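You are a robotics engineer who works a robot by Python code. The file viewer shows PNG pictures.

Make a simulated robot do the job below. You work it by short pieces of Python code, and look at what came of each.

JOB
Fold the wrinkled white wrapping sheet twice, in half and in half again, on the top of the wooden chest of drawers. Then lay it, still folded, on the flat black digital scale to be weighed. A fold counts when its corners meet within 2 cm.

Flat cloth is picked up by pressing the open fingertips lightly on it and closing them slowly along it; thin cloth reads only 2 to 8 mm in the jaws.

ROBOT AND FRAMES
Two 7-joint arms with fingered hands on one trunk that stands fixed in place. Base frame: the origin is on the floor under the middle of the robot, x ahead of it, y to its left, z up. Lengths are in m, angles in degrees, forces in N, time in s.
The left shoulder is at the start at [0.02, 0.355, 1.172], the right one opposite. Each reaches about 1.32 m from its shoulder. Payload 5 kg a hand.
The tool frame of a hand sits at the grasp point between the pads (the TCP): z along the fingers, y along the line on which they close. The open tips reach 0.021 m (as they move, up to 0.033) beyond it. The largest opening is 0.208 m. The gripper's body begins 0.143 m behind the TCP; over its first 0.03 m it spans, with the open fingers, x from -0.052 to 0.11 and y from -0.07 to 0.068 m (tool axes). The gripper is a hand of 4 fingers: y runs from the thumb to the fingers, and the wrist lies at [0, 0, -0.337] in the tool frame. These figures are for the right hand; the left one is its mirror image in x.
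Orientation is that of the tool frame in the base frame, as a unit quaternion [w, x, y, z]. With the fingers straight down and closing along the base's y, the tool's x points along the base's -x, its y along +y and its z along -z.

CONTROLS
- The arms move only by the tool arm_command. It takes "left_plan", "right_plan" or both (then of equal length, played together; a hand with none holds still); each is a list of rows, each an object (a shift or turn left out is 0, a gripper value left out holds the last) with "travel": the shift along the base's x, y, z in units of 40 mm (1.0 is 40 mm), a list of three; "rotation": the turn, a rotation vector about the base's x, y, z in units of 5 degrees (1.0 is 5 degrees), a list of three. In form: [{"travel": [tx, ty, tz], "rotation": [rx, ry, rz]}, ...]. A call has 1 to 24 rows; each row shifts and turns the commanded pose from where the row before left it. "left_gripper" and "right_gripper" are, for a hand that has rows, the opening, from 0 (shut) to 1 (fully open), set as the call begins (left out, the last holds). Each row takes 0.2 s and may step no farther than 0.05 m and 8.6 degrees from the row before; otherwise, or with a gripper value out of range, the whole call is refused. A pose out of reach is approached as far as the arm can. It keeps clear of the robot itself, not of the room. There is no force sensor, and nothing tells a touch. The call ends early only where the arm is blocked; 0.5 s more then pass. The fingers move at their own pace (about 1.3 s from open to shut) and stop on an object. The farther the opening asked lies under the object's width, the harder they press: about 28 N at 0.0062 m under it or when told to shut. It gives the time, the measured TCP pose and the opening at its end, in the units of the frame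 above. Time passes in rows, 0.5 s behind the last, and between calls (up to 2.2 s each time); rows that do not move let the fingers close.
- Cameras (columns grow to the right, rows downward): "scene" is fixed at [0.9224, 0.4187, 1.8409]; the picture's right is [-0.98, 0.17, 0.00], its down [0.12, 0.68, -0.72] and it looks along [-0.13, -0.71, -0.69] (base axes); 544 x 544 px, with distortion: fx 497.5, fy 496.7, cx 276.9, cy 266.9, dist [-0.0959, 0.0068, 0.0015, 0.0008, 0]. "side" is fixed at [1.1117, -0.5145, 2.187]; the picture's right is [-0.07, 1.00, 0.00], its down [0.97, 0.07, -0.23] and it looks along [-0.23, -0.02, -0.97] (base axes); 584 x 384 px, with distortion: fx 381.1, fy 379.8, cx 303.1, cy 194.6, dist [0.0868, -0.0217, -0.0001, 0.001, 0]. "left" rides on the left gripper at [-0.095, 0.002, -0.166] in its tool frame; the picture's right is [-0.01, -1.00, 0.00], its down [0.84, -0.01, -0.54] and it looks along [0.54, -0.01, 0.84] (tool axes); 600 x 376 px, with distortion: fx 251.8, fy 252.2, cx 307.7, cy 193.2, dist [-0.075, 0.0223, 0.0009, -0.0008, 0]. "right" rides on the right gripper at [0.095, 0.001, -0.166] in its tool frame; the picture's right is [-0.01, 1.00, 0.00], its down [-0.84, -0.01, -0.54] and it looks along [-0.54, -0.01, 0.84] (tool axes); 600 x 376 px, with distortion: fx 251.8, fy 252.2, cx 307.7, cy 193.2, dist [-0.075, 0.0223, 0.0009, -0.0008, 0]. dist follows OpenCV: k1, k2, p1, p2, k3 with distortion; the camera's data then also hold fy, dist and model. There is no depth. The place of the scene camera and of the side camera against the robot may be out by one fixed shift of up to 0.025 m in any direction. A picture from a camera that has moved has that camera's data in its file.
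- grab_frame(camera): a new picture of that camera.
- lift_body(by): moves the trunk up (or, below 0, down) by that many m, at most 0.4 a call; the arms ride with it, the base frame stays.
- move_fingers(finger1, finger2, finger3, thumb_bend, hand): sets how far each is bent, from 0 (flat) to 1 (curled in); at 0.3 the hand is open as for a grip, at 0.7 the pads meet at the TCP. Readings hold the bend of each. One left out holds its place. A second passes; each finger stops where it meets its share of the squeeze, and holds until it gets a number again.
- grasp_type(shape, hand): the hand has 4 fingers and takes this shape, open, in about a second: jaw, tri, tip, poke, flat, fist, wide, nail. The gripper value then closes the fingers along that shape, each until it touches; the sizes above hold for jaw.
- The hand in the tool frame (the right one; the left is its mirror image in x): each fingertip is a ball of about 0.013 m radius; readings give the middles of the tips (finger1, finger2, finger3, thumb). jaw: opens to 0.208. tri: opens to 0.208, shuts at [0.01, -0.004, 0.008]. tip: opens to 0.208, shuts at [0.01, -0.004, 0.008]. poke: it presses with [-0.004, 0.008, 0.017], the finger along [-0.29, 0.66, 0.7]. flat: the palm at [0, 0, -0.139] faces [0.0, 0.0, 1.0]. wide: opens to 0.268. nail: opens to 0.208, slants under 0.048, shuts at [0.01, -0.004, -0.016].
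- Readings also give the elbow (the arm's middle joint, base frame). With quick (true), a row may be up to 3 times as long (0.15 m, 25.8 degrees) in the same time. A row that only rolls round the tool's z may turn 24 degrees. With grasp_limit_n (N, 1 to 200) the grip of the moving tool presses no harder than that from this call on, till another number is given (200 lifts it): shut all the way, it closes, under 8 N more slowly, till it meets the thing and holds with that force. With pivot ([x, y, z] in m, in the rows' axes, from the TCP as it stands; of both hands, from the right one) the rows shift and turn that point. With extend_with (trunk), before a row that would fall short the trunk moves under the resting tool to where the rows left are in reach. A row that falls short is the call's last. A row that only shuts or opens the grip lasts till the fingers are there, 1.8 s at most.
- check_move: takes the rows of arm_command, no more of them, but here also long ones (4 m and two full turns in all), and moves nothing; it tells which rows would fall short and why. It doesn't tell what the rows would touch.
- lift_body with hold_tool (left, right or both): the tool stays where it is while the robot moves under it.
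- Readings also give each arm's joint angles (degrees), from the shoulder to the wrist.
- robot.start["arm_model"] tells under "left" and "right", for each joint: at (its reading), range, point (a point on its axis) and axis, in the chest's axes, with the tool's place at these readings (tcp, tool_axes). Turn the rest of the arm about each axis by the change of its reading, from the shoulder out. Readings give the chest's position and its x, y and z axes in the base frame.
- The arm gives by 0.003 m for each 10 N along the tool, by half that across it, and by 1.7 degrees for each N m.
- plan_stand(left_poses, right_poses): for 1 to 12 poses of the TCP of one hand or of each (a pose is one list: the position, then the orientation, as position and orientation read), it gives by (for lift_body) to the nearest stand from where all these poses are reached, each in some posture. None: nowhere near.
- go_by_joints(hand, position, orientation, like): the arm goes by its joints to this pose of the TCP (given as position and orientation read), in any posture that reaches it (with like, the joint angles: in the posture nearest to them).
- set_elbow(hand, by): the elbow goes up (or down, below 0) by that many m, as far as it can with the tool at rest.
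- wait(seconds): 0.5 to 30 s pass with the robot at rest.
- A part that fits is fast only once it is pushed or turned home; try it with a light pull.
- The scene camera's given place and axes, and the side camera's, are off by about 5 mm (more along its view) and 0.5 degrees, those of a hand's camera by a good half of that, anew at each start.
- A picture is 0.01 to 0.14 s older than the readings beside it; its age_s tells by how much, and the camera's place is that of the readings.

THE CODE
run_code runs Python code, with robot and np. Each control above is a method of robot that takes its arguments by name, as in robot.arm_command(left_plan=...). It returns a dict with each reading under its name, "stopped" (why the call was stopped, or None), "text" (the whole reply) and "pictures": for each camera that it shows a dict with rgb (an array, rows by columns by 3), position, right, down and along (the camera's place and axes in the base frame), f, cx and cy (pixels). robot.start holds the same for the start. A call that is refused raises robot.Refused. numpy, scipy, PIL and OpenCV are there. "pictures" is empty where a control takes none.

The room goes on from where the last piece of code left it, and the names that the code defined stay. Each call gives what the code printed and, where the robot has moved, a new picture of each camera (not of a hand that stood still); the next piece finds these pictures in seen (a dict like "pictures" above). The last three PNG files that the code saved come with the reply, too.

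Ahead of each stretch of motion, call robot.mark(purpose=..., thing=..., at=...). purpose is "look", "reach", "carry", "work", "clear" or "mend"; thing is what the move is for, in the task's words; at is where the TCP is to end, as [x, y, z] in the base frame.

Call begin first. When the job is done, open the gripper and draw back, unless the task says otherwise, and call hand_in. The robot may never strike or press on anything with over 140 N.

Request:
begin()

```text
The code runs in /workdir/runs/start0.
time: 0.0
left_position: [0.5618, 0.1001, 1.1806]
left_orientation: [0.0, -0.161, 0.987, 0.0]
left_finger_gap: 0.2081
left_shape: jaw
left_bend: [0.3, 0.3, 0.3, 0.3]
left_fingertips: [[-0.0288, 0.1162, 0.0082], [0.0289, 0.1161, 0.0081], [0.0288, -0.1164, 0.0078], [-0.0293, -0.1173, 0.008]]
left_joint angles: [108.5, 23.4, -72.0, 99.2, -67.8, 111.1, 11.2]
left_elbow: [0.4722, 0.5251, 1.3351]
right_position: [0.3982, -0.2437, 1.1812]
right_orientation: [0.0, -0.16, 0.987, -0.001]
right_finger_gap: 0.2081
right_shape: jaw
right_bend: [0.3, 0.3, 0.3, 0.3]
right_fingertips: [[0.0291, 0.1161, 0.0087], [-0.0294, 0.1158, 0.0097], [-0.0291, -0.1161, 0.0088], [0.0299, -0.1179, 0.008]]
right_joint angles: [-9.1, 146.7, 44.6, 124.4, -30.9, 75.8, 126.6]
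right_elbow: [0.1146, -0.6133, 1.6061]
trunk travel left (down, up): [-0.55, 0.071]
chest position: [0.0002, -0.0005, 1.1721]
chest axes: [[1.0, 0.0, -0.0016], [0.0, 1.0, 0.0], [0.0016, 0.0, 1.0]]
at 0 s; pictures: scene, right, left, side
```

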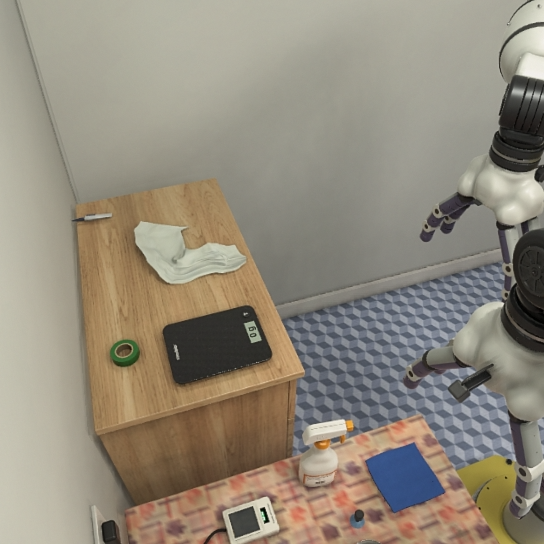

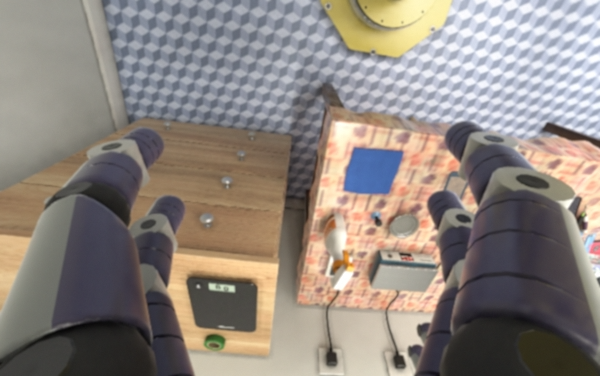

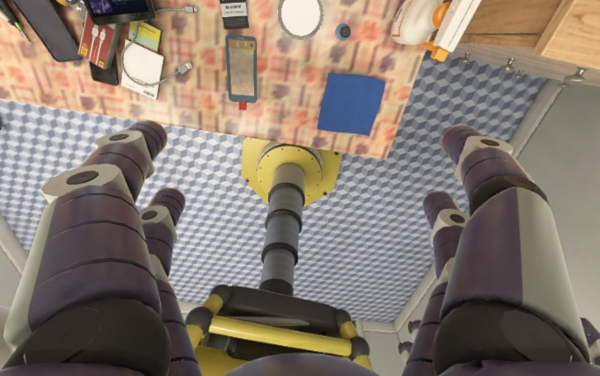

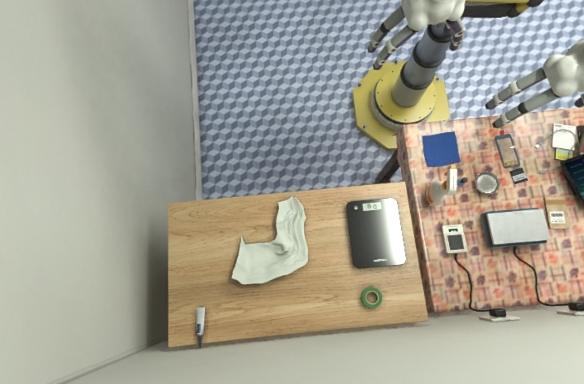

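```python
import numpy as np, cv2, json
from PIL import Image
print(robot.start.keys())
P=robot.start['pictures']
for k,v in P.items():
    print(k,{a:(b if a!='rgb' else b.shape) for a,b in v.items()})
print(robot.start['arm_model'])
def crop(pic,box,s,name):
    im=Image.fromarray(pic['rgb'].astype(np.uint8)).crop(box)
    im=im.resize((im.width*s,im.height*s),Image.BICUBIC); im.save(name)
crop(P['side'],(200,170,340,310),7,'a.png')
crop(P['scene'],(110,190,270,310),6,'b.png')
```

```text
dict_keys(['stopped', 'text', 'time', 'left_position', 'left_orientation', 'left_finger_gap', 'left_shape', 'left_bend', 'left_fingertips', 'left_joint angles', 'left_elbow', 'right_position', 'right_orientation', 'right_finger_gap', 'right_shape', 'right_bend', 'right_fingertips', 'right_joint angles', 'right_elbow', 'trunk travel left (down, up)', 'chest position', 'chest axes', 'pictures', 'arm_model'])
scene {'position': array([0.9224, 0.4187, 1.8409]), 'right': array([-0.9847,  0.1741,  0.    ]), 'down': array([ 0.1207,  0.683 , -0.7204]), 'along': array([-0.1254, -0.7094, -0.6936]), 'f': 497.5, 'cx': 276.9, 'cy': 266.9, 'fy': 496.7, 'dist': array([-0.0959,  0.0068,  0.0015,  0.0008,  0.    ]), 'model': 'radial', 'age_s': 0.03, 'rgb': (544, 544, 3)}
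right {'position': array([ 0.3079, -0.2735,  1.3486]), 'right': array([-3.015e-01,  9.534e-01,  5.000e-04]), 'down': array([0.8032, 0.2537, 0.5391]), 'along': array([ 0.5138,  0.1629, -0.8423]), 'f': 251.8, 'cx': 307.7, 'cy': 193.2, 'fy': 252.2, 'dist': array([-0.075 ,  0.0223,  0.0009, -0.0008,  0.    ]), 'model': 'radial', 'age_s': 0.034, 'rgb': (376, 600, 3)}
left {'position': array([0.6522, 0.1309, 1.3478]), 'right': array([ 0.3315, -0.9435,  0.0011]), 'down': array([-0.7946, -0.2785,  0.5395]), 'along': array([-0.5087, -0.1797, -0.8419]), 'f': 251.8, 'cx': 307.7, 'cy': 193.2, 'fy': 252.2, 'dist': array([-0.075 ,  0.0223,  0.0009, -0.0008,  0.    ]), 'model': 'radial', 'age_s': 0.028, 'rgb': (376, 600, 3)}
side {'position': array([ 1.1117, -0.5145,  2.187 ]), 'right': array([-0.0723,  0.9974,  0.    ]), 'down': array([ 0.9706,  0.0704, -0.2304]), 'along': array([-0.2297, -0.0167, -0.9731]), 'f': 381.1, 'cx': 303.1, 'cy': 194.6, 'fy': 379.8, 'dist': array([ 0.0868, -0.0217, -0.0001,  0.001 ,  0.    ]), 'model': 'radial', 'age_s': 0.023, 'rgb': (384, 584, 3)}
{'left': {'at': [108.51, 23.42, -71.97, 99.23, -67.79, 111.14, 11.23], 'range': [[-66.0, 170.0], [-23.0, 147.0], [-147.0, 147.0], [2.0, 144.0], [-164.0, 164.0], [-115.0, 115.0], [-172.0, 172.0]], 'point': [[0.02, 0.2686, 0.0], [0.02, 0.3553, 0.0], [0.153, 0.4161, 0.0445], [0.4731, 0.5254, 0.1638], [0.5242, 0.3956, 0.2314], [0.5617, 0.0997, 0.347], [0.5618, 0.0997, 0.292]], 'axis': [[0.0, -1.0, 0.0], [-0.3175, 0.0, 0.9483], [-0.8701, -0.3975, -0.2913], [0.4186, -0.284, -0.8627], [-0.1172, 0.925, -0.3614], [0.992, 0.1263, 0.0015], [-0.0016, 0.0006, 1.0]], 'slides': [False, False, False, False, False, False, False], 'tcp': [0.5622, 0.0995, 0.0098], 'tool_axes': [[-0.9484, -0.3171, -0.0013], [-0.3171, 0.9484, -0.0011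], [0.0016, -0.0006, -1.0]]}, 'right': {'at': [-9.09, 146.68, 44.62, 124.37, -30.89, 75.8, 126.58], 'range': [[-66.0, 170.0], [-23.0, 147.0], [-147.0, 147.0], [2.0, 144.0], [-164.0, 164.0], [-115.0, 115.0], [-172.0, 172.0]], 'point': [[0.02, -0.2686, 0.0], [0.02, -0.3553, 0.0], [0.0402, -0.4393, 0.1261], [0.1157, -0.6135, 0.4304], [0.2195, -0.4984, 0.4246], [0.3973, -0.2443, 0.3465], [0.3974, -0.2442, 0.2915]], 'axis': [[0.0, -1.0, 0.0], [-0.9874, 0.0, 0.1581], [0.1321, -0.5494, 0.8251], [-0.6318, 0.5948, 0.4971], [0.5559, 0.7946, -0.2441], [-0.8195, 0.5731, -0.0009], [0.0014, 0.0005, -1.0]], 'slides': [False, False, False, False, False, False, False], 'tcp': [0.3978, -0.2441, 0.0094], 'tool_axes': [[-0.9486, -0.3165, -0.0014], [-0.3165, 0.9486, 0.0], [0.0014, 0.0005, -1.0]]}}
at 0 s; pictures: a.png, b.png
```

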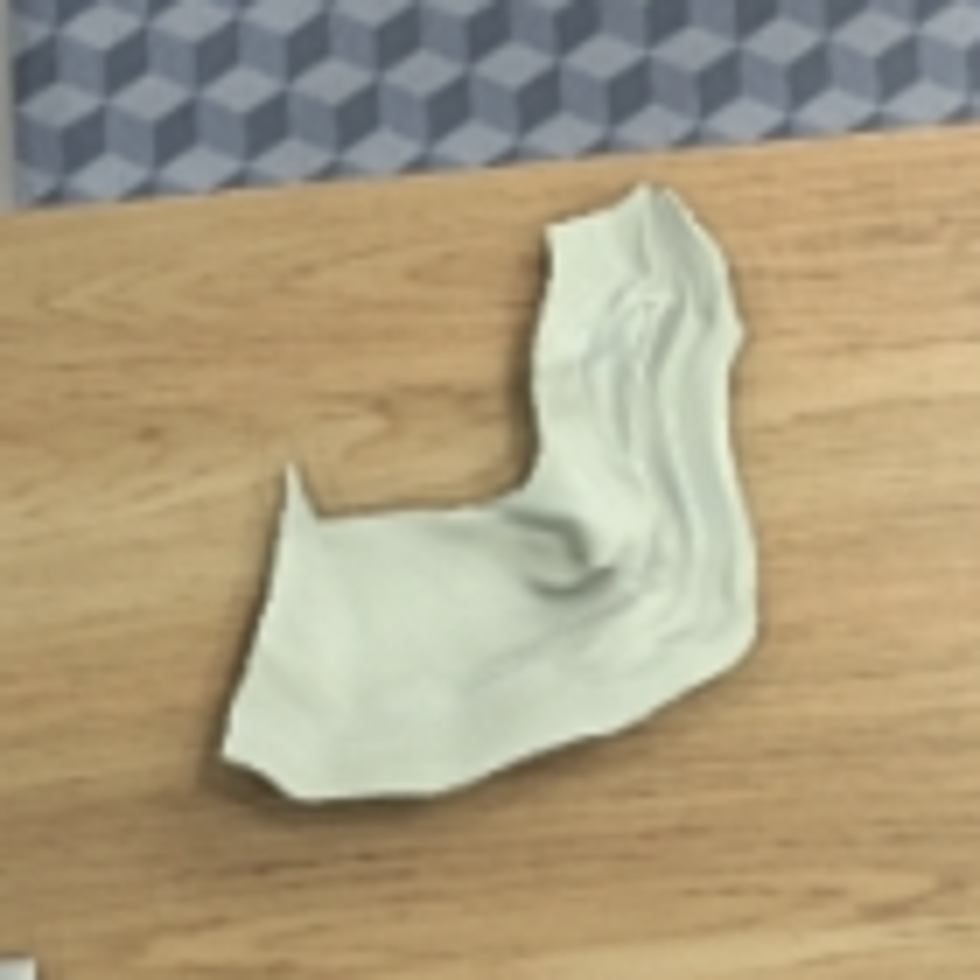

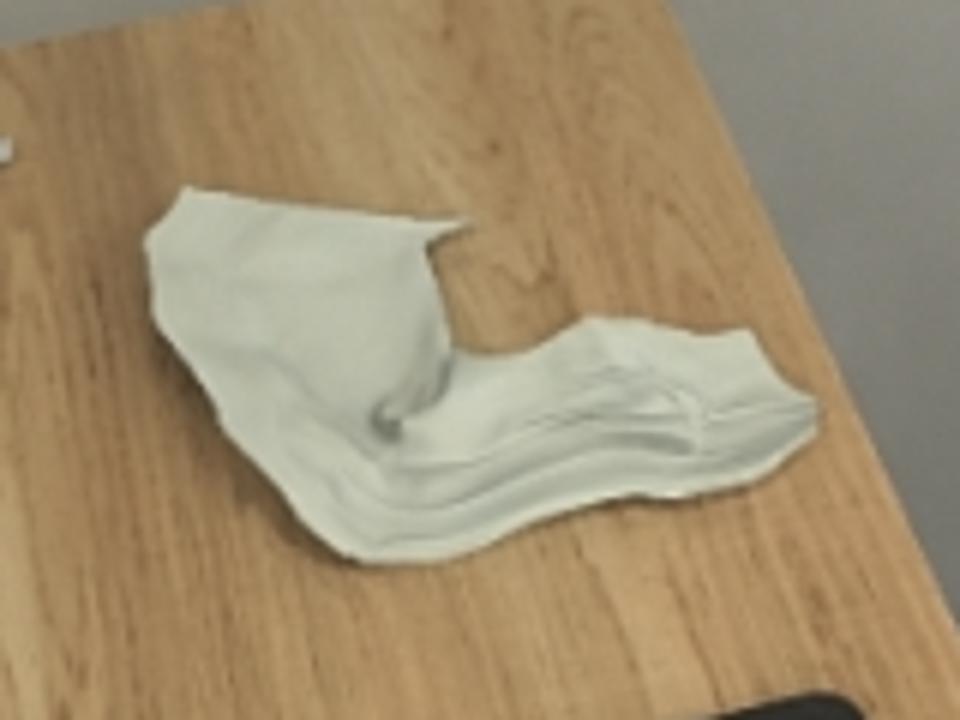

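```python
def K(p): return np.array([[p['f'],0,p['cx']],[0,p.get('fy',p['f']),p['cy']],[0,0,1.]])
def Rm(p): return np.array([p['right'],p['down'],p['along']],float)
def ray(p,uv):
    n=cv2.undistortPointsIter(np.array([[uv]],float),K(p),np.array(p['dist'],float),None,None,(3,100,1e-9))[0,0]
    d=Rm(p).T@np.array([n[0],n[1],1]); return d/np.linalg.norm(d)
def onz(p,uv,z):
    d=ray(p,uv); o=np.array(p['position']); return o+d*(z-o[2])/d[2]
def proj(p,X):
    X=np.atleast_2d(np.array(X,float)); Y=(X-np.array(p['position']))@Rm(p).T
    uv,_=cv2.projectPoints(Y,np.zeros(3),np.zeros(3),K(p),np.array(p['dist'],float)); return uv[:,0]
def tri(*obs):
    A=np.zeros((3,3));b=np.zeros(3)
    for p,uv in obs:
        d=ray(p,uv);M=np.eye(3)-np.outer(d,d);A+=M;b+=M@np.array(p['position'])
    X=np.linalg.solve(A,b)
    return X,[np.round(proj(p,X)[0]-np.array(uv),1) for p,uv in obs]
def gridcrop(pic,box,s,name,step=10):
    from PIL import ImageDraw
    im=Image.fromarray(pic['rgb'].astype(np.uint8)).crop(box)
    im=im.resize((im.width*s,im.height*s),Image.BICUBIC); d=ImageDraw.Draw(im)
    for u in range((box[0]//step+1)*step,box[2],step):
        x=(u-box[0]+.5)*s; d.line([(x,0),(x,8)],fill='red'); d.text((x+2,8),str(u),fill='red')
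    for v in range((box[1]//step+1)*step,box[3],step):
        y=(v-box[1]+.5)*s; d.line([(0,y),(8,y)],fill='red'); d.text((10,y-5),str(v),fill='red')
    im.save(name)
gridcrop(P['side'],(150,160,450,360),4,'a.png',20)
gridcrop(P['scene'],(60,160,320,450),4,'b.png',20)
gridcrop(P['right'],(140,200,320,376),5,'c.png',20)
```

```text
at 0 s; pictures: a.png, b.png, c.png
```

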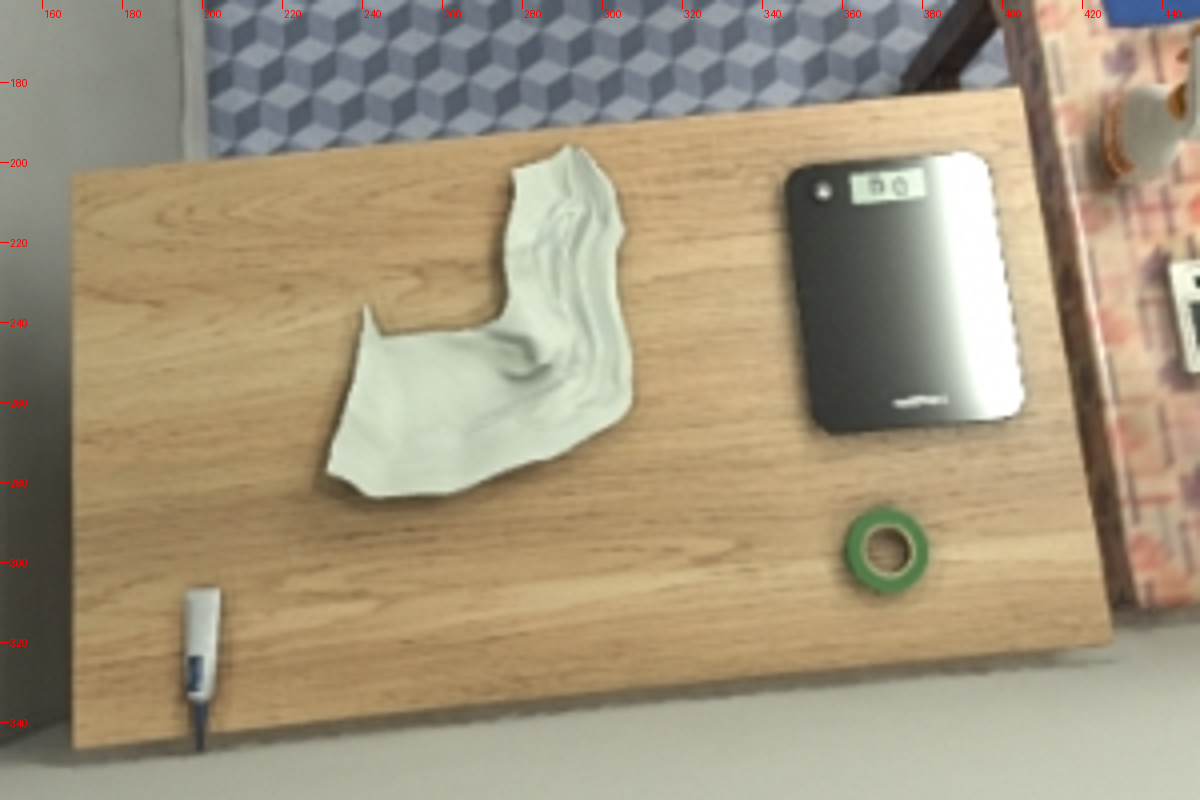

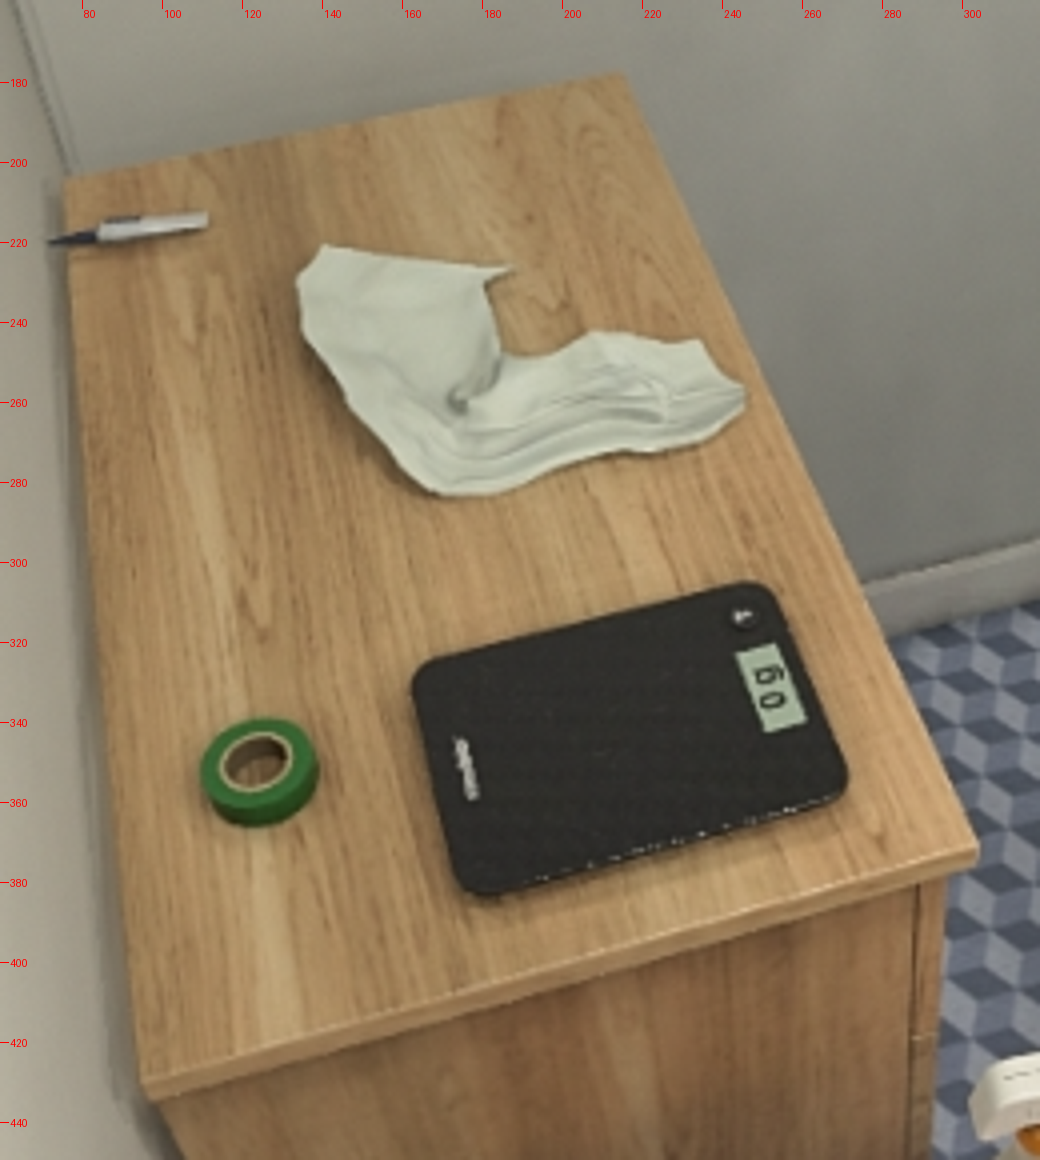

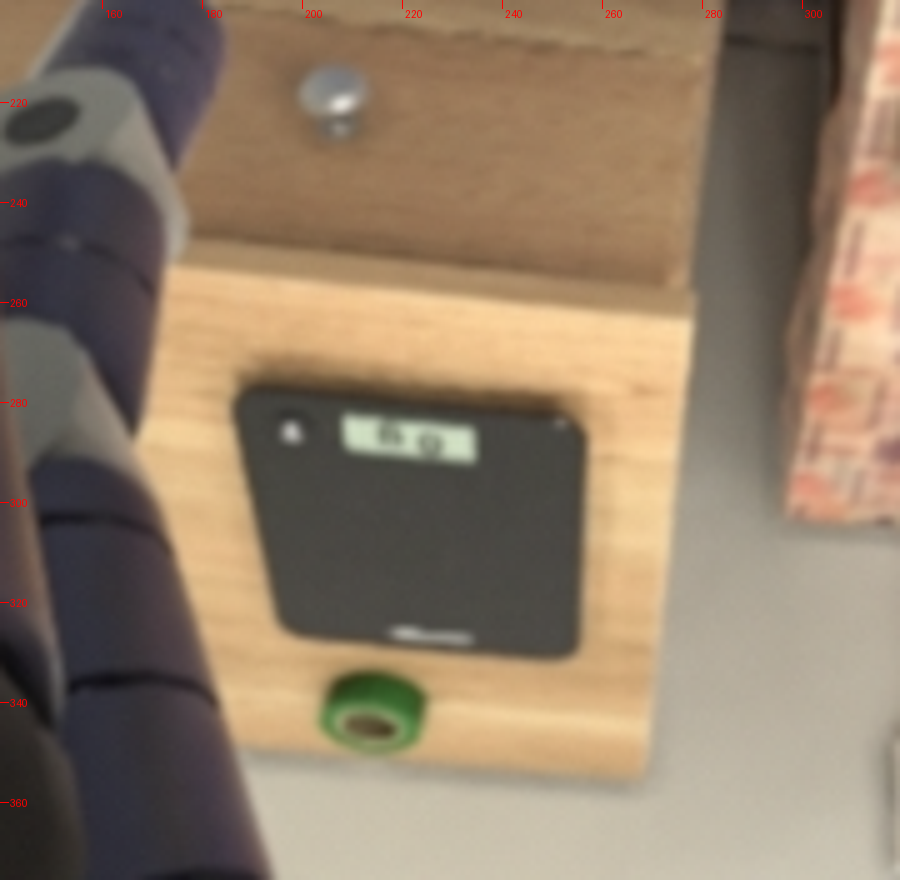

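```python
def sd(x,y): return (150+x/4-.5,160+y/4-.5)
def sc(x,y): return (60+x/4-.5,160+y/4-.5)
def rt(x,y): return (140+x/5-.5,200+y/5-.5)
S,C,R=P['side'],P['scene'],P['right']
pts={'near-right(-y)':((72,172),(624,72),None),'far-right':((74,748),(63,178),None),'near-left':((1019,87),(978,845),(693,322)),'far-left':((1114,641),(142,1083),(648,775)),
'tape':((887,551),(255,761),(370,724)),'button':((822,189),(743,615),(291,431)),'disp':((888,186),(771,688),(409,439)),'logo':((921,402),(466,768),(430,635)),'gluetip':((199,750),(48,243),None),
'spike':((366,305),(514,269),None),'cl1':((327,470),(324,244),None),'cl2':((512,169),(699,340),None),'cl3':((571,146),(745,390),None)}
for k,(a,b,c) in pts.items():
    X,e=tri((S,sd(*a)),(C,sc(*b)))
    print(k,X.round(4),e)
    if c: 
        print('    R+S',tri((S,sd(*a)),(R,rt(*c))),' R+C',tri((C,sc(*b)),(R,rt(*c))), 'R on z',onz(R,rt(*c),X[2]).round(4))
```

```text
near-right(-y) [ 0.8765 -0.9914  0.9132] [array([0. , 1.4]), array([ 1.3, -0.5])]
far-right [ 1.3249 -0.9128  0.922 ] [array([0. , 1.6]), array([ 1.5, -0.3])]
near-left [ 0.7467 -0.193   0.9156] [array([0.1, 2.1]), array([ 3. , -1.2])]
    R+S (array([ 0.75078067, -0.203627  ,  0.9546733 ]), [array([-0.1,  0. ]), array([0.2, 0.1])])  R+C (array([ 0.76227626, -0.19180138,  0.93382461]), [array([-3.5, -4.5]), array([ 4.7, -2.5])]) R on z [ 0.7946 -0.1971  0.9156]
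far-left [ 1.1933 -0.1174  0.9226] [array([0.8, 2.7]), array([ 4. , -1.2])]
    R+S (array([ 1.18371353, -0.12962937,  0.95629374]), [array([0.2, 0.1]), array([-0.2, -0.1])])  R+C (array([ 1.20155813, -0.11716781,  0.9406323 ]), [array([-2.5, -4.9]), array([ 2.9, -2. ])]) R on z [ 1.2594 -0.1165  0.9226]
tape [ 1.1394 -0.2977  0.9422] [array([0.5, 2.3]), array([ 3. , -0.9])]
    R+S (array([ 1.13194363, -0.30707054,  0.97663701]), [array([-0.6, -0.1]), array([0.5, 0.2])])  R+C (array([ 1.1475372 , -0.29980014,  0.95898522]), [array([-2.2, -5.6]), array([ 4.1, -2.8])]) R on z [ 1.2072 -0.312   0.9422]
button [ 0.8543 -0.3598  0.9415] [array([0.2, 2.3]), array([ 2.9, -1.1])]
    R+S (array([ 0.85454755, -0.36766303,  0.98014104]), [array([-0.7, -0.2]), array([0.9, 0.4])])  R+C (array([ 0.86655535, -0.3616136 ,  0.95919659]), [array([-2.6, -5.9]), array([ 6.1, -3.3])]) R on z [ 0.911  -0.3799  0.9415]
disp [ 0.8461 -0.3049  0.9376] [array([0.1, 2. ]), array([ 2.7, -1. ])]
    R+S (array([ 0.84755437, -0.31429034,  0.97640664]), [array([-0.7, -0.1]), array([0.8, 0.4])])  R+C (array([ 0.85849398, -0.30638086,  0.95616748]), [array([-3. , -5.9]), array([ 5.8, -3.3])]) R on z [ 0.903  -0.3208  0.9376]
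logo [ 1.0221 -0.2739  0.9417] [array([0.3, 2.1]), array([ 2.8, -0.9])]
    R+S (array([ 1.0182062 , -0.28400965,  0.97676437]), [array([-0.7, -0.1]), array([0.7, 0.3])])  R+C (array([ 1.03168457, -0.27612419,  0.95858487]), [array([-2.6, -5.7]), array([ 4.5, -2.9])]) R on z [ 1.0842 -0.2873  0.9417]
gluetip [ 1.3202 -0.8152  0.933 ] [array([0.1, 2. ]), array([ 1.9, -0.4])]
spike [ 0.9756 -0.7294  0.9269] [array([0.1, 2.1]), array([ 2.2, -0.7])]
cl1 [ 1.1084 -0.7394  0.9605] [array([0.1, 1.7]), array([ 1.8, -0.5])]
cl2 [ 0.853  -0.6192  0.9344] [array([0.1, 1.8]), array([ 2. , -0.8])]
cl3 [ 0.8276 -0.5718  0.9263] [array([0.1, 1.7]), array([ 2. , -0.8])]
at 0 s; pictures: none, as the robot has not moved
```

```python
from scipy.spatial.transform import Rotation as Ro
def quat2R(q): return Ro.from_quat([q[1],q[2],q[3],q[0]]).as_matrix()
def R2quat(M):
    q=Ro.from_matrix(M).as_quat(); return [q[3],q[0],q[1],q[2]]
def tips(r,h): return np.array(r[h+'_position'])+np.array(r[h+'_fingertips'])@quat2R(r[h+'_orientation']).T
st=robot.start
from PIL import ImageDraw
def overlay(pic,box,s,name,pts=(),step=10,lines=(),rad=None):
    im=Image.fromarray(pic['rgb'].astype(np.uint8)).crop(box)
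    im=im.resize((im.width*s,im.height*s),Image.BICUBIC); d=ImageDraw.Draw(im)
    for u in range((box[0]//step+1)*step,box[2],step):
        x=(u-box[0]+.5)*s; d.line([(x,0),(x,8)],fill='red'); d.text((x+2,8),str(u),fill='red')
    for v in range((box[1]//step+1)*step,box[3],step):
        y=(v-box[1]+.5)*s; d.line([(0,y),(8,y)],fill='red'); d.text((10,y-5),str(v),fill='red')
    for i,X in enumerate(pts):
        u,v=proj(pic,X)[0]; x=(u-box[0]+.5)*s;y=(v-box[1]+.5)*s
        r=3 if rad is None else rad*pic['f']/((np.array(X)-pic['position'])@pic['along'])*s
        d.ellipse([x-r,y-r,x+r,y+r],outline='red'); d.text((x+4,y+4),str(i),fill='yellow')
    for L in lines:
        uv=proj(pic,L); d.line([((u-box[0]+.5)*s,(v-box[1]+.5)*s) for u,v in uv],fill='cyan')
    if name: im.save(name)
    return im
T=np.vstack([tips(st,'left'),tips(st,'right')]);print(T)
overlay(S,(350,0,584,180),5,'a.png',T,20,rad=.013)
overlay(C,(390,180,544,544),4,'b.png',T,20,rad=.013)
```

```text
[[ 0.55218042  0.21942872  1.1724    ]
 [ 0.49750321  0.20099769  1.1725    ]
 [ 0.57148314 -0.01941835  1.1728    ]
 [ 0.62685739 -0.00180837  1.1726    ]
 [ 0.33391559 -0.14275616  1.1722801 ]
 [ 0.38951479 -0.12456188  1.17126197]
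 [ 0.46249001 -0.3446784   1.17261994]
 [ 0.4070799  -0.36502348  1.17344237]]
at 0 s; pictures: a.png, b.png
```

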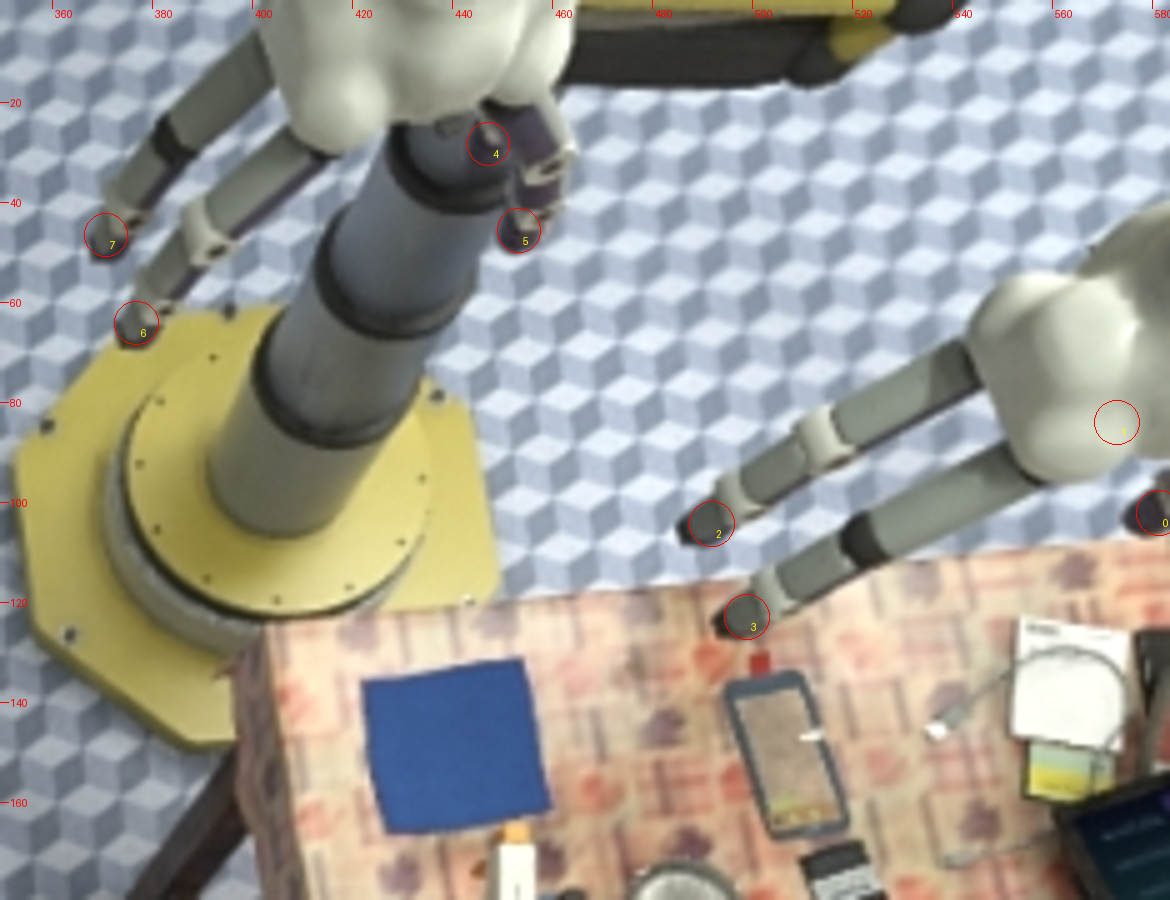

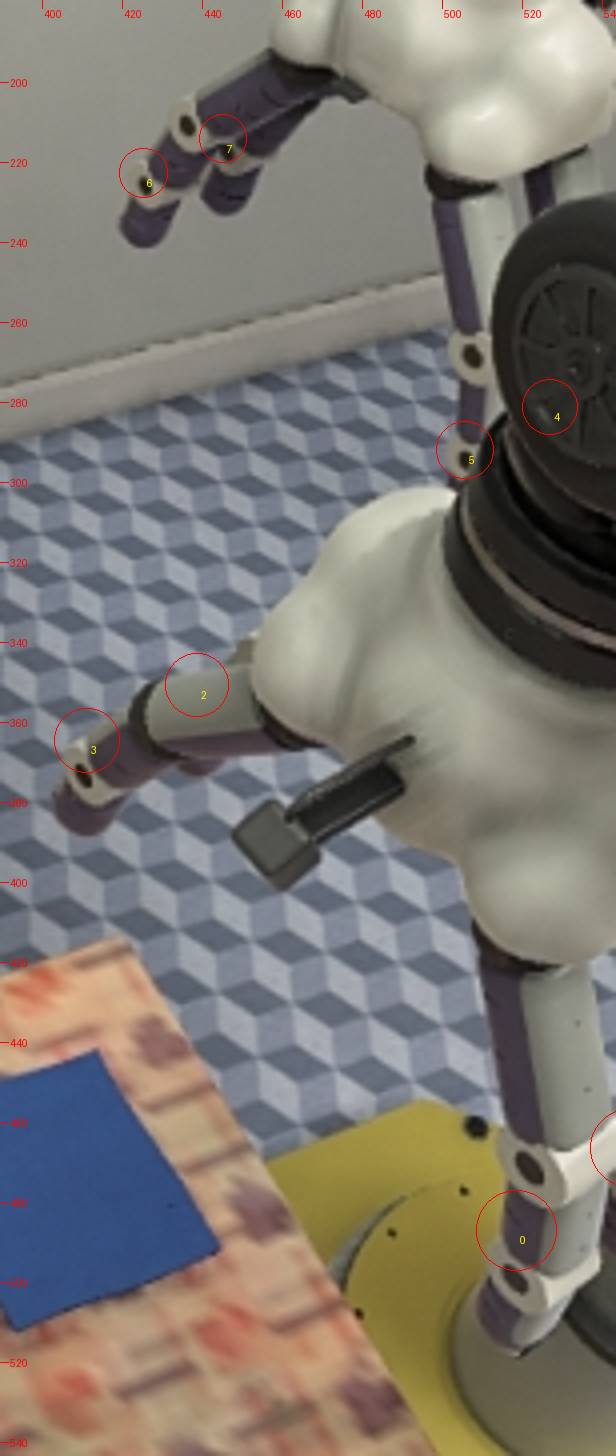

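```python
L=P['left']
def bluecorners(pic,box):
    a=pic['rgb'].astype(float); sub=a[box[1]:box[3],box[0]:box[2]]
    sub=cv2.resize(sub.astype(np.float32),None,fx=6,fy=6,interpolation=cv2.INTER_CUBIC)
    m=((sub[...,2]-sub[...,0])>25)&(sub[...,0]<110)
    cs,_=cv2.findContours(m.astype(np.uint8),cv2.RETR_EXTERNAL,cv2.CHAIN_APPROX_NONE)
    c=max(cs,key=cv2.contourArea)
    ap=cv2.approxPolyDP(c,0.04*cv2.arcLength(c,True),True)[:,0]
    return (ap+.5)/6-.5+np.array(box[:2])
for n,p,b in [('S',S,(415,126,466,172)),('C',C,(360,436,450,516)),('R',R,(338,140,410,200)),('L',L,(312,66,392,142))]:
    c=bluecorners(p,b); print(n,c.round(1).tolist()); print([onz(p,u,0.72).round(3).tolist() for u in c])
overlay(L,(200,0,600,170),3,'a.png',step=20)
overlay(R,(290,90,500,376),4,'b.png',step=20)
overlay(S,(390,100,584,330),5,'c.png',step=20)
```

```text
S [[453.4, 132.1], [423.1, 136.1], [427.4, 165.2], [459.1, 160.9]]
[[0.461, 0.048, 0.72], [0.486, -0.072, 0.72], [0.609, -0.054, 0.72], [0.583, 0.069, 0.72]]
C [[413.2, 442.9], [366.1, 460.2], [393.9, 511.8], [443.8, 491.4]]
[[0.503, -0.069, 0.72], [0.628, -0.048, 0.72], [0.602, 0.078, 0.72], [0.476, 0.057, 0.72]]
R [[354.2, 148.1], [344.2, 188.8], [387.2, 192.6], [401.9, 152.2]]
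[[0.518, -0.076, 0.72], [0.644, -0.054, 0.72], [0.618, 0.074, 0.72], [0.488, 0.052, 0.72]]
L [[329.1, 73.1], [318.1, 127.8], [367.9, 134.2], [383.8, 81.2]]
[[0.598, 0.059, 0.72], [0.469, 0.038, 0.72], [0.496, -0.091, 0.72], [0.626, -0.068, 0.72]]
at 0 s; pictures: a.png, b.png, c.png
```

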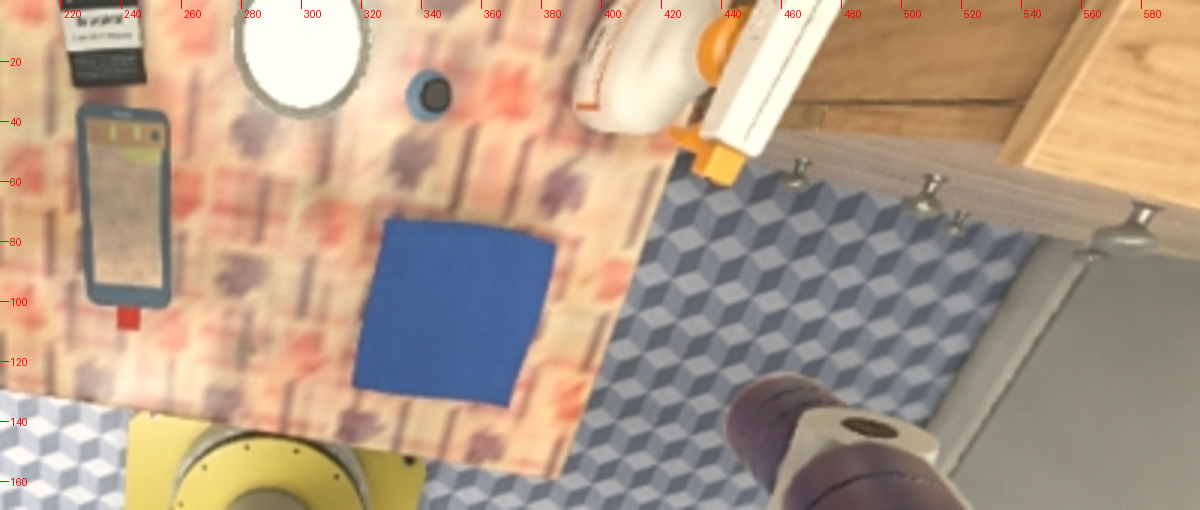

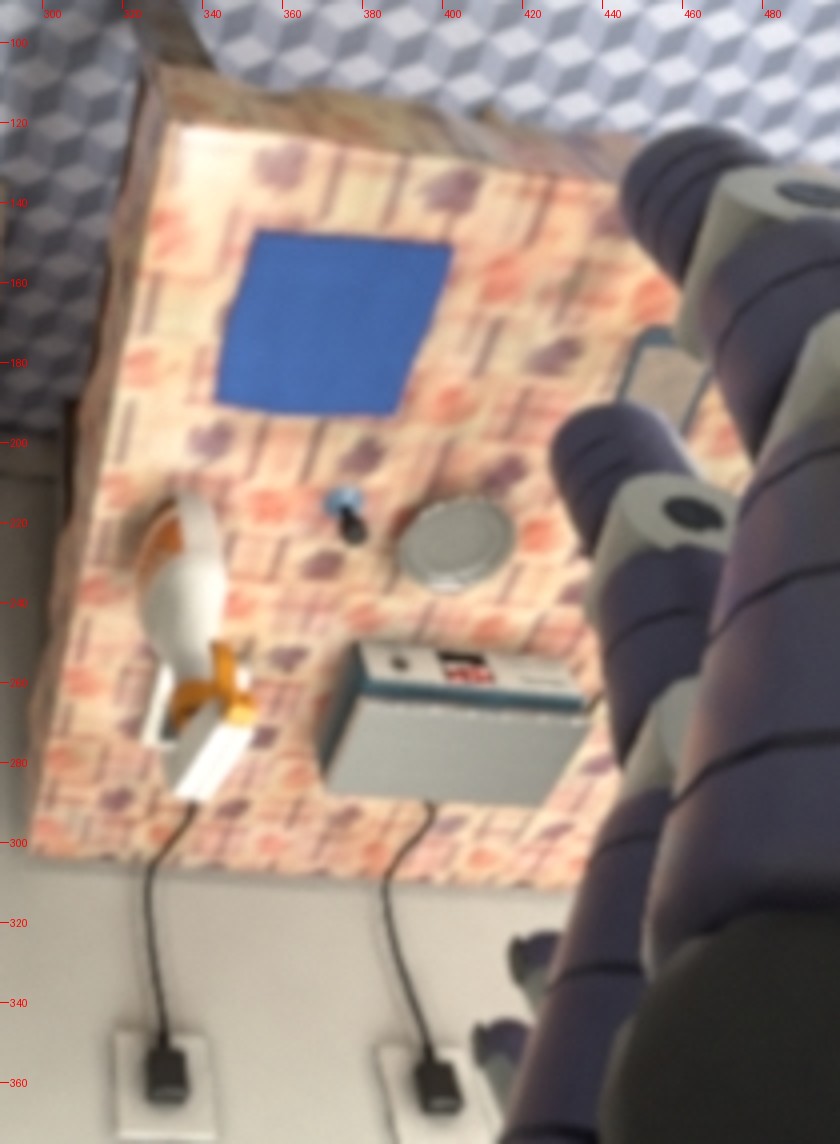

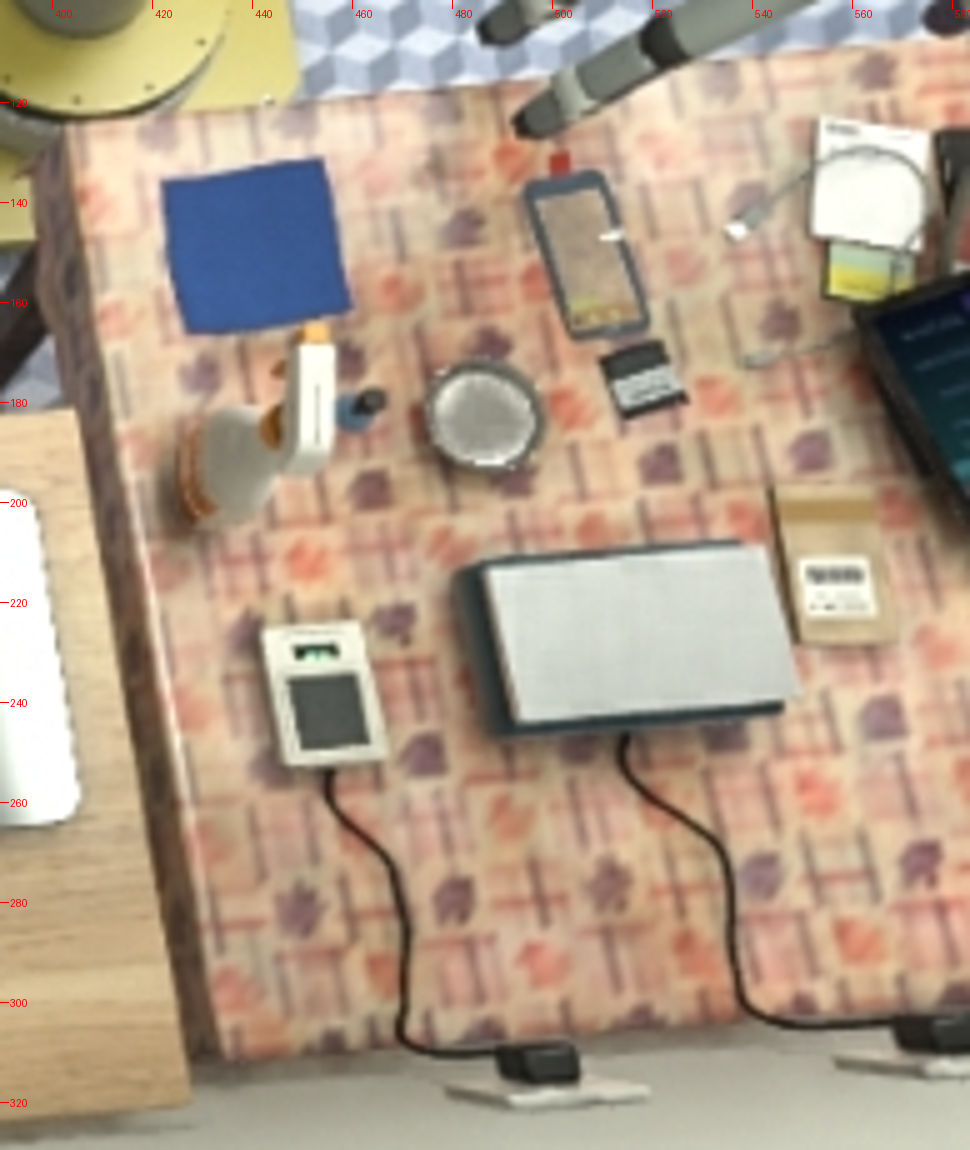

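```python
from scipy.optimize import least_squares
def adj(p,d):
    q=dict(p); M=Ro.from_rotvec(d[3:6]).as_matrix()@Rm(p)
    q['position']=np.array(p['position'])+d[:3]; q['right'],q['down'],q['along']=M; return q
def adjhand(p,d):
    q=dict(p); M=Ro.from_rotvec(d[3:6]).as_matrix()@Rm(p)
    q['position']=np.array(p['position'])+Rm(p).T@d[:3]; q['right'],q['down'],q['along']=M; return q
obs={}
for k,(a,b,c) in pts.items():
    obs[k]=[('side',S,sd(*a)),('scene',C,sc(*b))]+([('right',R,rt(*c))] if c else [])
obs['near-left'].append(('left',L,(200+1025/3-.5,165/3-.5)))
for k,s_,c_,r_,l_ in [('b1',(453.9,131.3),(443.8,491.4),(401.9,152.2),(318.1,127.8)),('b2',(422.2,135.6),(413.4,441.9),(354,147.6),(368.4,134.4)),('b3',(426.8,166),(365.8,460),(343.8,188.8),(384,81)),('b4',(459.7,161.2),(393.7,511.8),(387.4,192.6),(328.5,72.8))]:
    obs[k]=[('side',S,s_),('scene',C,c_),('right',R,r_),('left',L,l_)]
obs['red']=[('side',S,(390+560/5-.5,100+162/5-.5)),('left',L,(200+128/3-.5,319/3-.5))]
known=[('side',S,(350+x/5-.5,y/5-.5),T[i]) for i,(x,y) in {7:(107,241),6:(137,328),5:(519,233),2:(699,527),3:(734,620),0:(1147,514)}.items()]
known+=[('scene',C,(390+x/4-.5,180+y/4-.5),T[i]) for i,(x,y) in {6:(144,224),7:(226,191),3:(84,804),0:(515,1316),2:(197,745)}.items()]
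known+=[('right',R,(290+x/4-.5,90+y/4-.5),T[i]) for i,(x,y) in {}.items()]
plane=['near-right(-y)','far-right','near-left','far-left']
def BA():
    keys=list(obs); cams=['side','scene','right','left']
    X0=np.array([tri(*[(p,uv) for c,p,uv in obs[k]])[0] for k in keys])
    def A(c,p,D): return (adj if c in('side','scene') else adjhand)(p,D[c])
    def res(x):
        D={c:x[6*i:6*i+6] for i,c in enumerate(cams)}; X=x[24:].reshape(-1,3); r=[]
        for k,Xk in zip(keys,X):
            for c,p,uv in obs[k]: r+=list((proj(A(c,p,D),Xk)[0]-uv)/0.5)
        for c,p,uv,Xk in known: r+=list((proj(A(c,p,D),Xk)[0]-uv)/1.0)
        for c in cams:
            sp,sr=(0.016,0.5) if c in('side','scene') else (0.003,0.3)
            r+=list(D[c][:3]/sp)+list(D[c][3:]/np.radians(sr))
        z=np.array([X[keys.index(k),2] for k in plane]); r+=list((z-z.mean())/0.001)
        return np.array(r)
    s=least_squares(res,np.r_[np.zeros(24),X0.ravel()],loss='soft_l1')
    D={c:s.x[6*i:6*i+6] for i,c in enumerate(cams)}
    cov=np.linalg.inv(s.jac.T@s.jac); sig=np.sqrt(np.diag(cov))[24:].reshape(-1,3)
    for c in cams: print(c,D[c][:3].round(4),np.degrees(D[c][3:]).round(2))
    XX=dict(zip(keys,s.x[24:].reshape(-1,3)))
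    for k,sg in zip(keys,sig): print(k,XX[k].round(4),sg.round(4))
    print('rms',np.sqrt(np.mean(s.fun**2)),np.abs(s.fun).max())
    return D,XX
D,XX=BA()
def cal(c,p): return (adj if c in('side','scene') else adjhand)(p,D[c])
def ortho(p,z,xr,yr,res=0.001,name=None,pts=(),grid=0.05):
    # image: down = +x ; right = +y  (as the side camera)
    xs=np.arange(xr[0],xr[1],res); ys=np.arange(yr[0],yr[1],res)
    Y,X=np.meshgrid(ys,xs); W=np.stack([X,Y,np.full_like(X,z)],-1).reshape(-1,3)
    Yc=(W-p['position'])@Rm(p).T; x=Yc[:,0]/Yc[:,2]; y=Yc[:,1]/Yc[:,2]; r2=x*x+y*y
    k1,k2,p1,p2,k3=p['dist']; f=1+k1*r2+k2*r2*r2
    u=p['f']*(x*f+2*p1*x*y+p2*(r2+2*x*x))+p['cx']; v=p['fy']*(y*f+p1*(r2+2*y*y)+2*p2*x*y)+p['cy']
    u[(Yc[:,2]<=0)|(r2>4)]=-10
    im=cv2.remap(p['rgb'].astype(np.uint8),u.reshape(X.shape).astype(np.float32),v.reshape(X.shape).astype(np.float32),cv2.INTER_CUBIC)
    if name is None: return im
    im=Image.fromarray(im); d=ImageDraw.Draw(im)
    gx=np.arange(np.ceil(xr[0]/grid)*grid,xr[1],grid); gy=np.arange(np.ceil(yr[0]/grid)*grid,yr[1],grid)
    for x in gx: d.text((2,(x-xr[0])/res-5),'%.2f'%x,fill='red')
    for y in gy: d.text(((y-yr[0])/res-14,2),'%.2f'%y,fill='red')
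    for x in gx:
        for y in gy:
            a,b=(y-yr[0])/res,(x-xr[0])/res; d.line([a-3,b,a+3,b],fill='blue'); d.line([a,b-3,a,b+3],fill='blue')
    for i,q in enumerate(pts):
        a,b=(q[1]-yr[0])/res,(q[0]-xr[0])/res; d.ellipse([a-3,b-3,a+3,b+3],outline='red'); d.text((a+4,b+4),str(i),fill='red')
    if name!='im': im.save(name)
    return im
ZT=np.mean([XX[k][2] for k in plane]);print(ZT)
ortho(cal('side',S),ZT,(0.7,1.36),(-1.02,-0.08),0.0008,'a.png');ortho(cal('scene',C),ZT,(0.7,1.36),(-1.02,-0.08),0.0008,'b.png');
```

```text
side [-0.0026 -0.0024  0.0132] [ 0.32 -0.01 -0.09]
scene [-0.0041 -0.015   0.0091] [-0.47  0.03  0.41]
right [ 0.0025 -0.0005  0.0031] [-0.01 -0.23 -0.13]
left [ 0.001   0.001  -0.0013] [ 0.33 -0.26  0.02]
near-right(-y) [ 0.8799 -0.9841  0.9506] [0.003  0.0051 0.0029]
far-right [ 1.3213 -0.9119  0.9509] [0.0041 0.0053 0.0029]
near-left [ 0.7508 -0.1999  0.9508] [0.0016 0.0017 0.0025]
far-left [ 1.1892 -0.1257  0.9507] [0.003  0.0023 0.0028]
tape [ 1.1367 -0.3043  0.97  ] [0.0027 0.0025 0.003 ]
button [ 0.8568 -0.3652  0.9736] [0.002  0.0022 0.0026]
disp [ 0.8485 -0.311   0.9706] [0.0019 0.0021 0.0026]
logo [ 1.021  -0.281   0.9708] [0.0024 0.0022 0.0028]
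gluetip [ 1.3163 -0.8151  0.9621] [0.0039 0.0048 0.0044]
spike [ 0.9766 -0.7287  0.9594] [0.0029 0.0041 0.0039]
cl1 [ 1.107  -0.7393  0.991 ] [0.003  0.0042 0.0038]
cl2 [ 0.8558 -0.6198  0.9676] [0.0023 0.0034 0.0035]
cl3 [ 0.8307 -0.5731  0.9598] [0.0022 0.0032 0.0035]
b1 [0.4762 0.0386 0.7564] [0.0021 0.0017 0.0039]
b2 [ 0.5026 -0.0849  0.7585] [0.002  0.0017 0.0037]
b3 [ 0.6256 -0.0637  0.7536] [0.0019 0.0018 0.0037]
b4 [0.5993 0.06   0.7542] [0.002  0.0016 0.0038]
red [0.4665 0.2227 0.7537] [0.0038 0.0032 0.0091]
rms 0.4669316757920155 1.4845035240709876
0.9507275861924263
at 0 s; pictures: a.png, b.png
```

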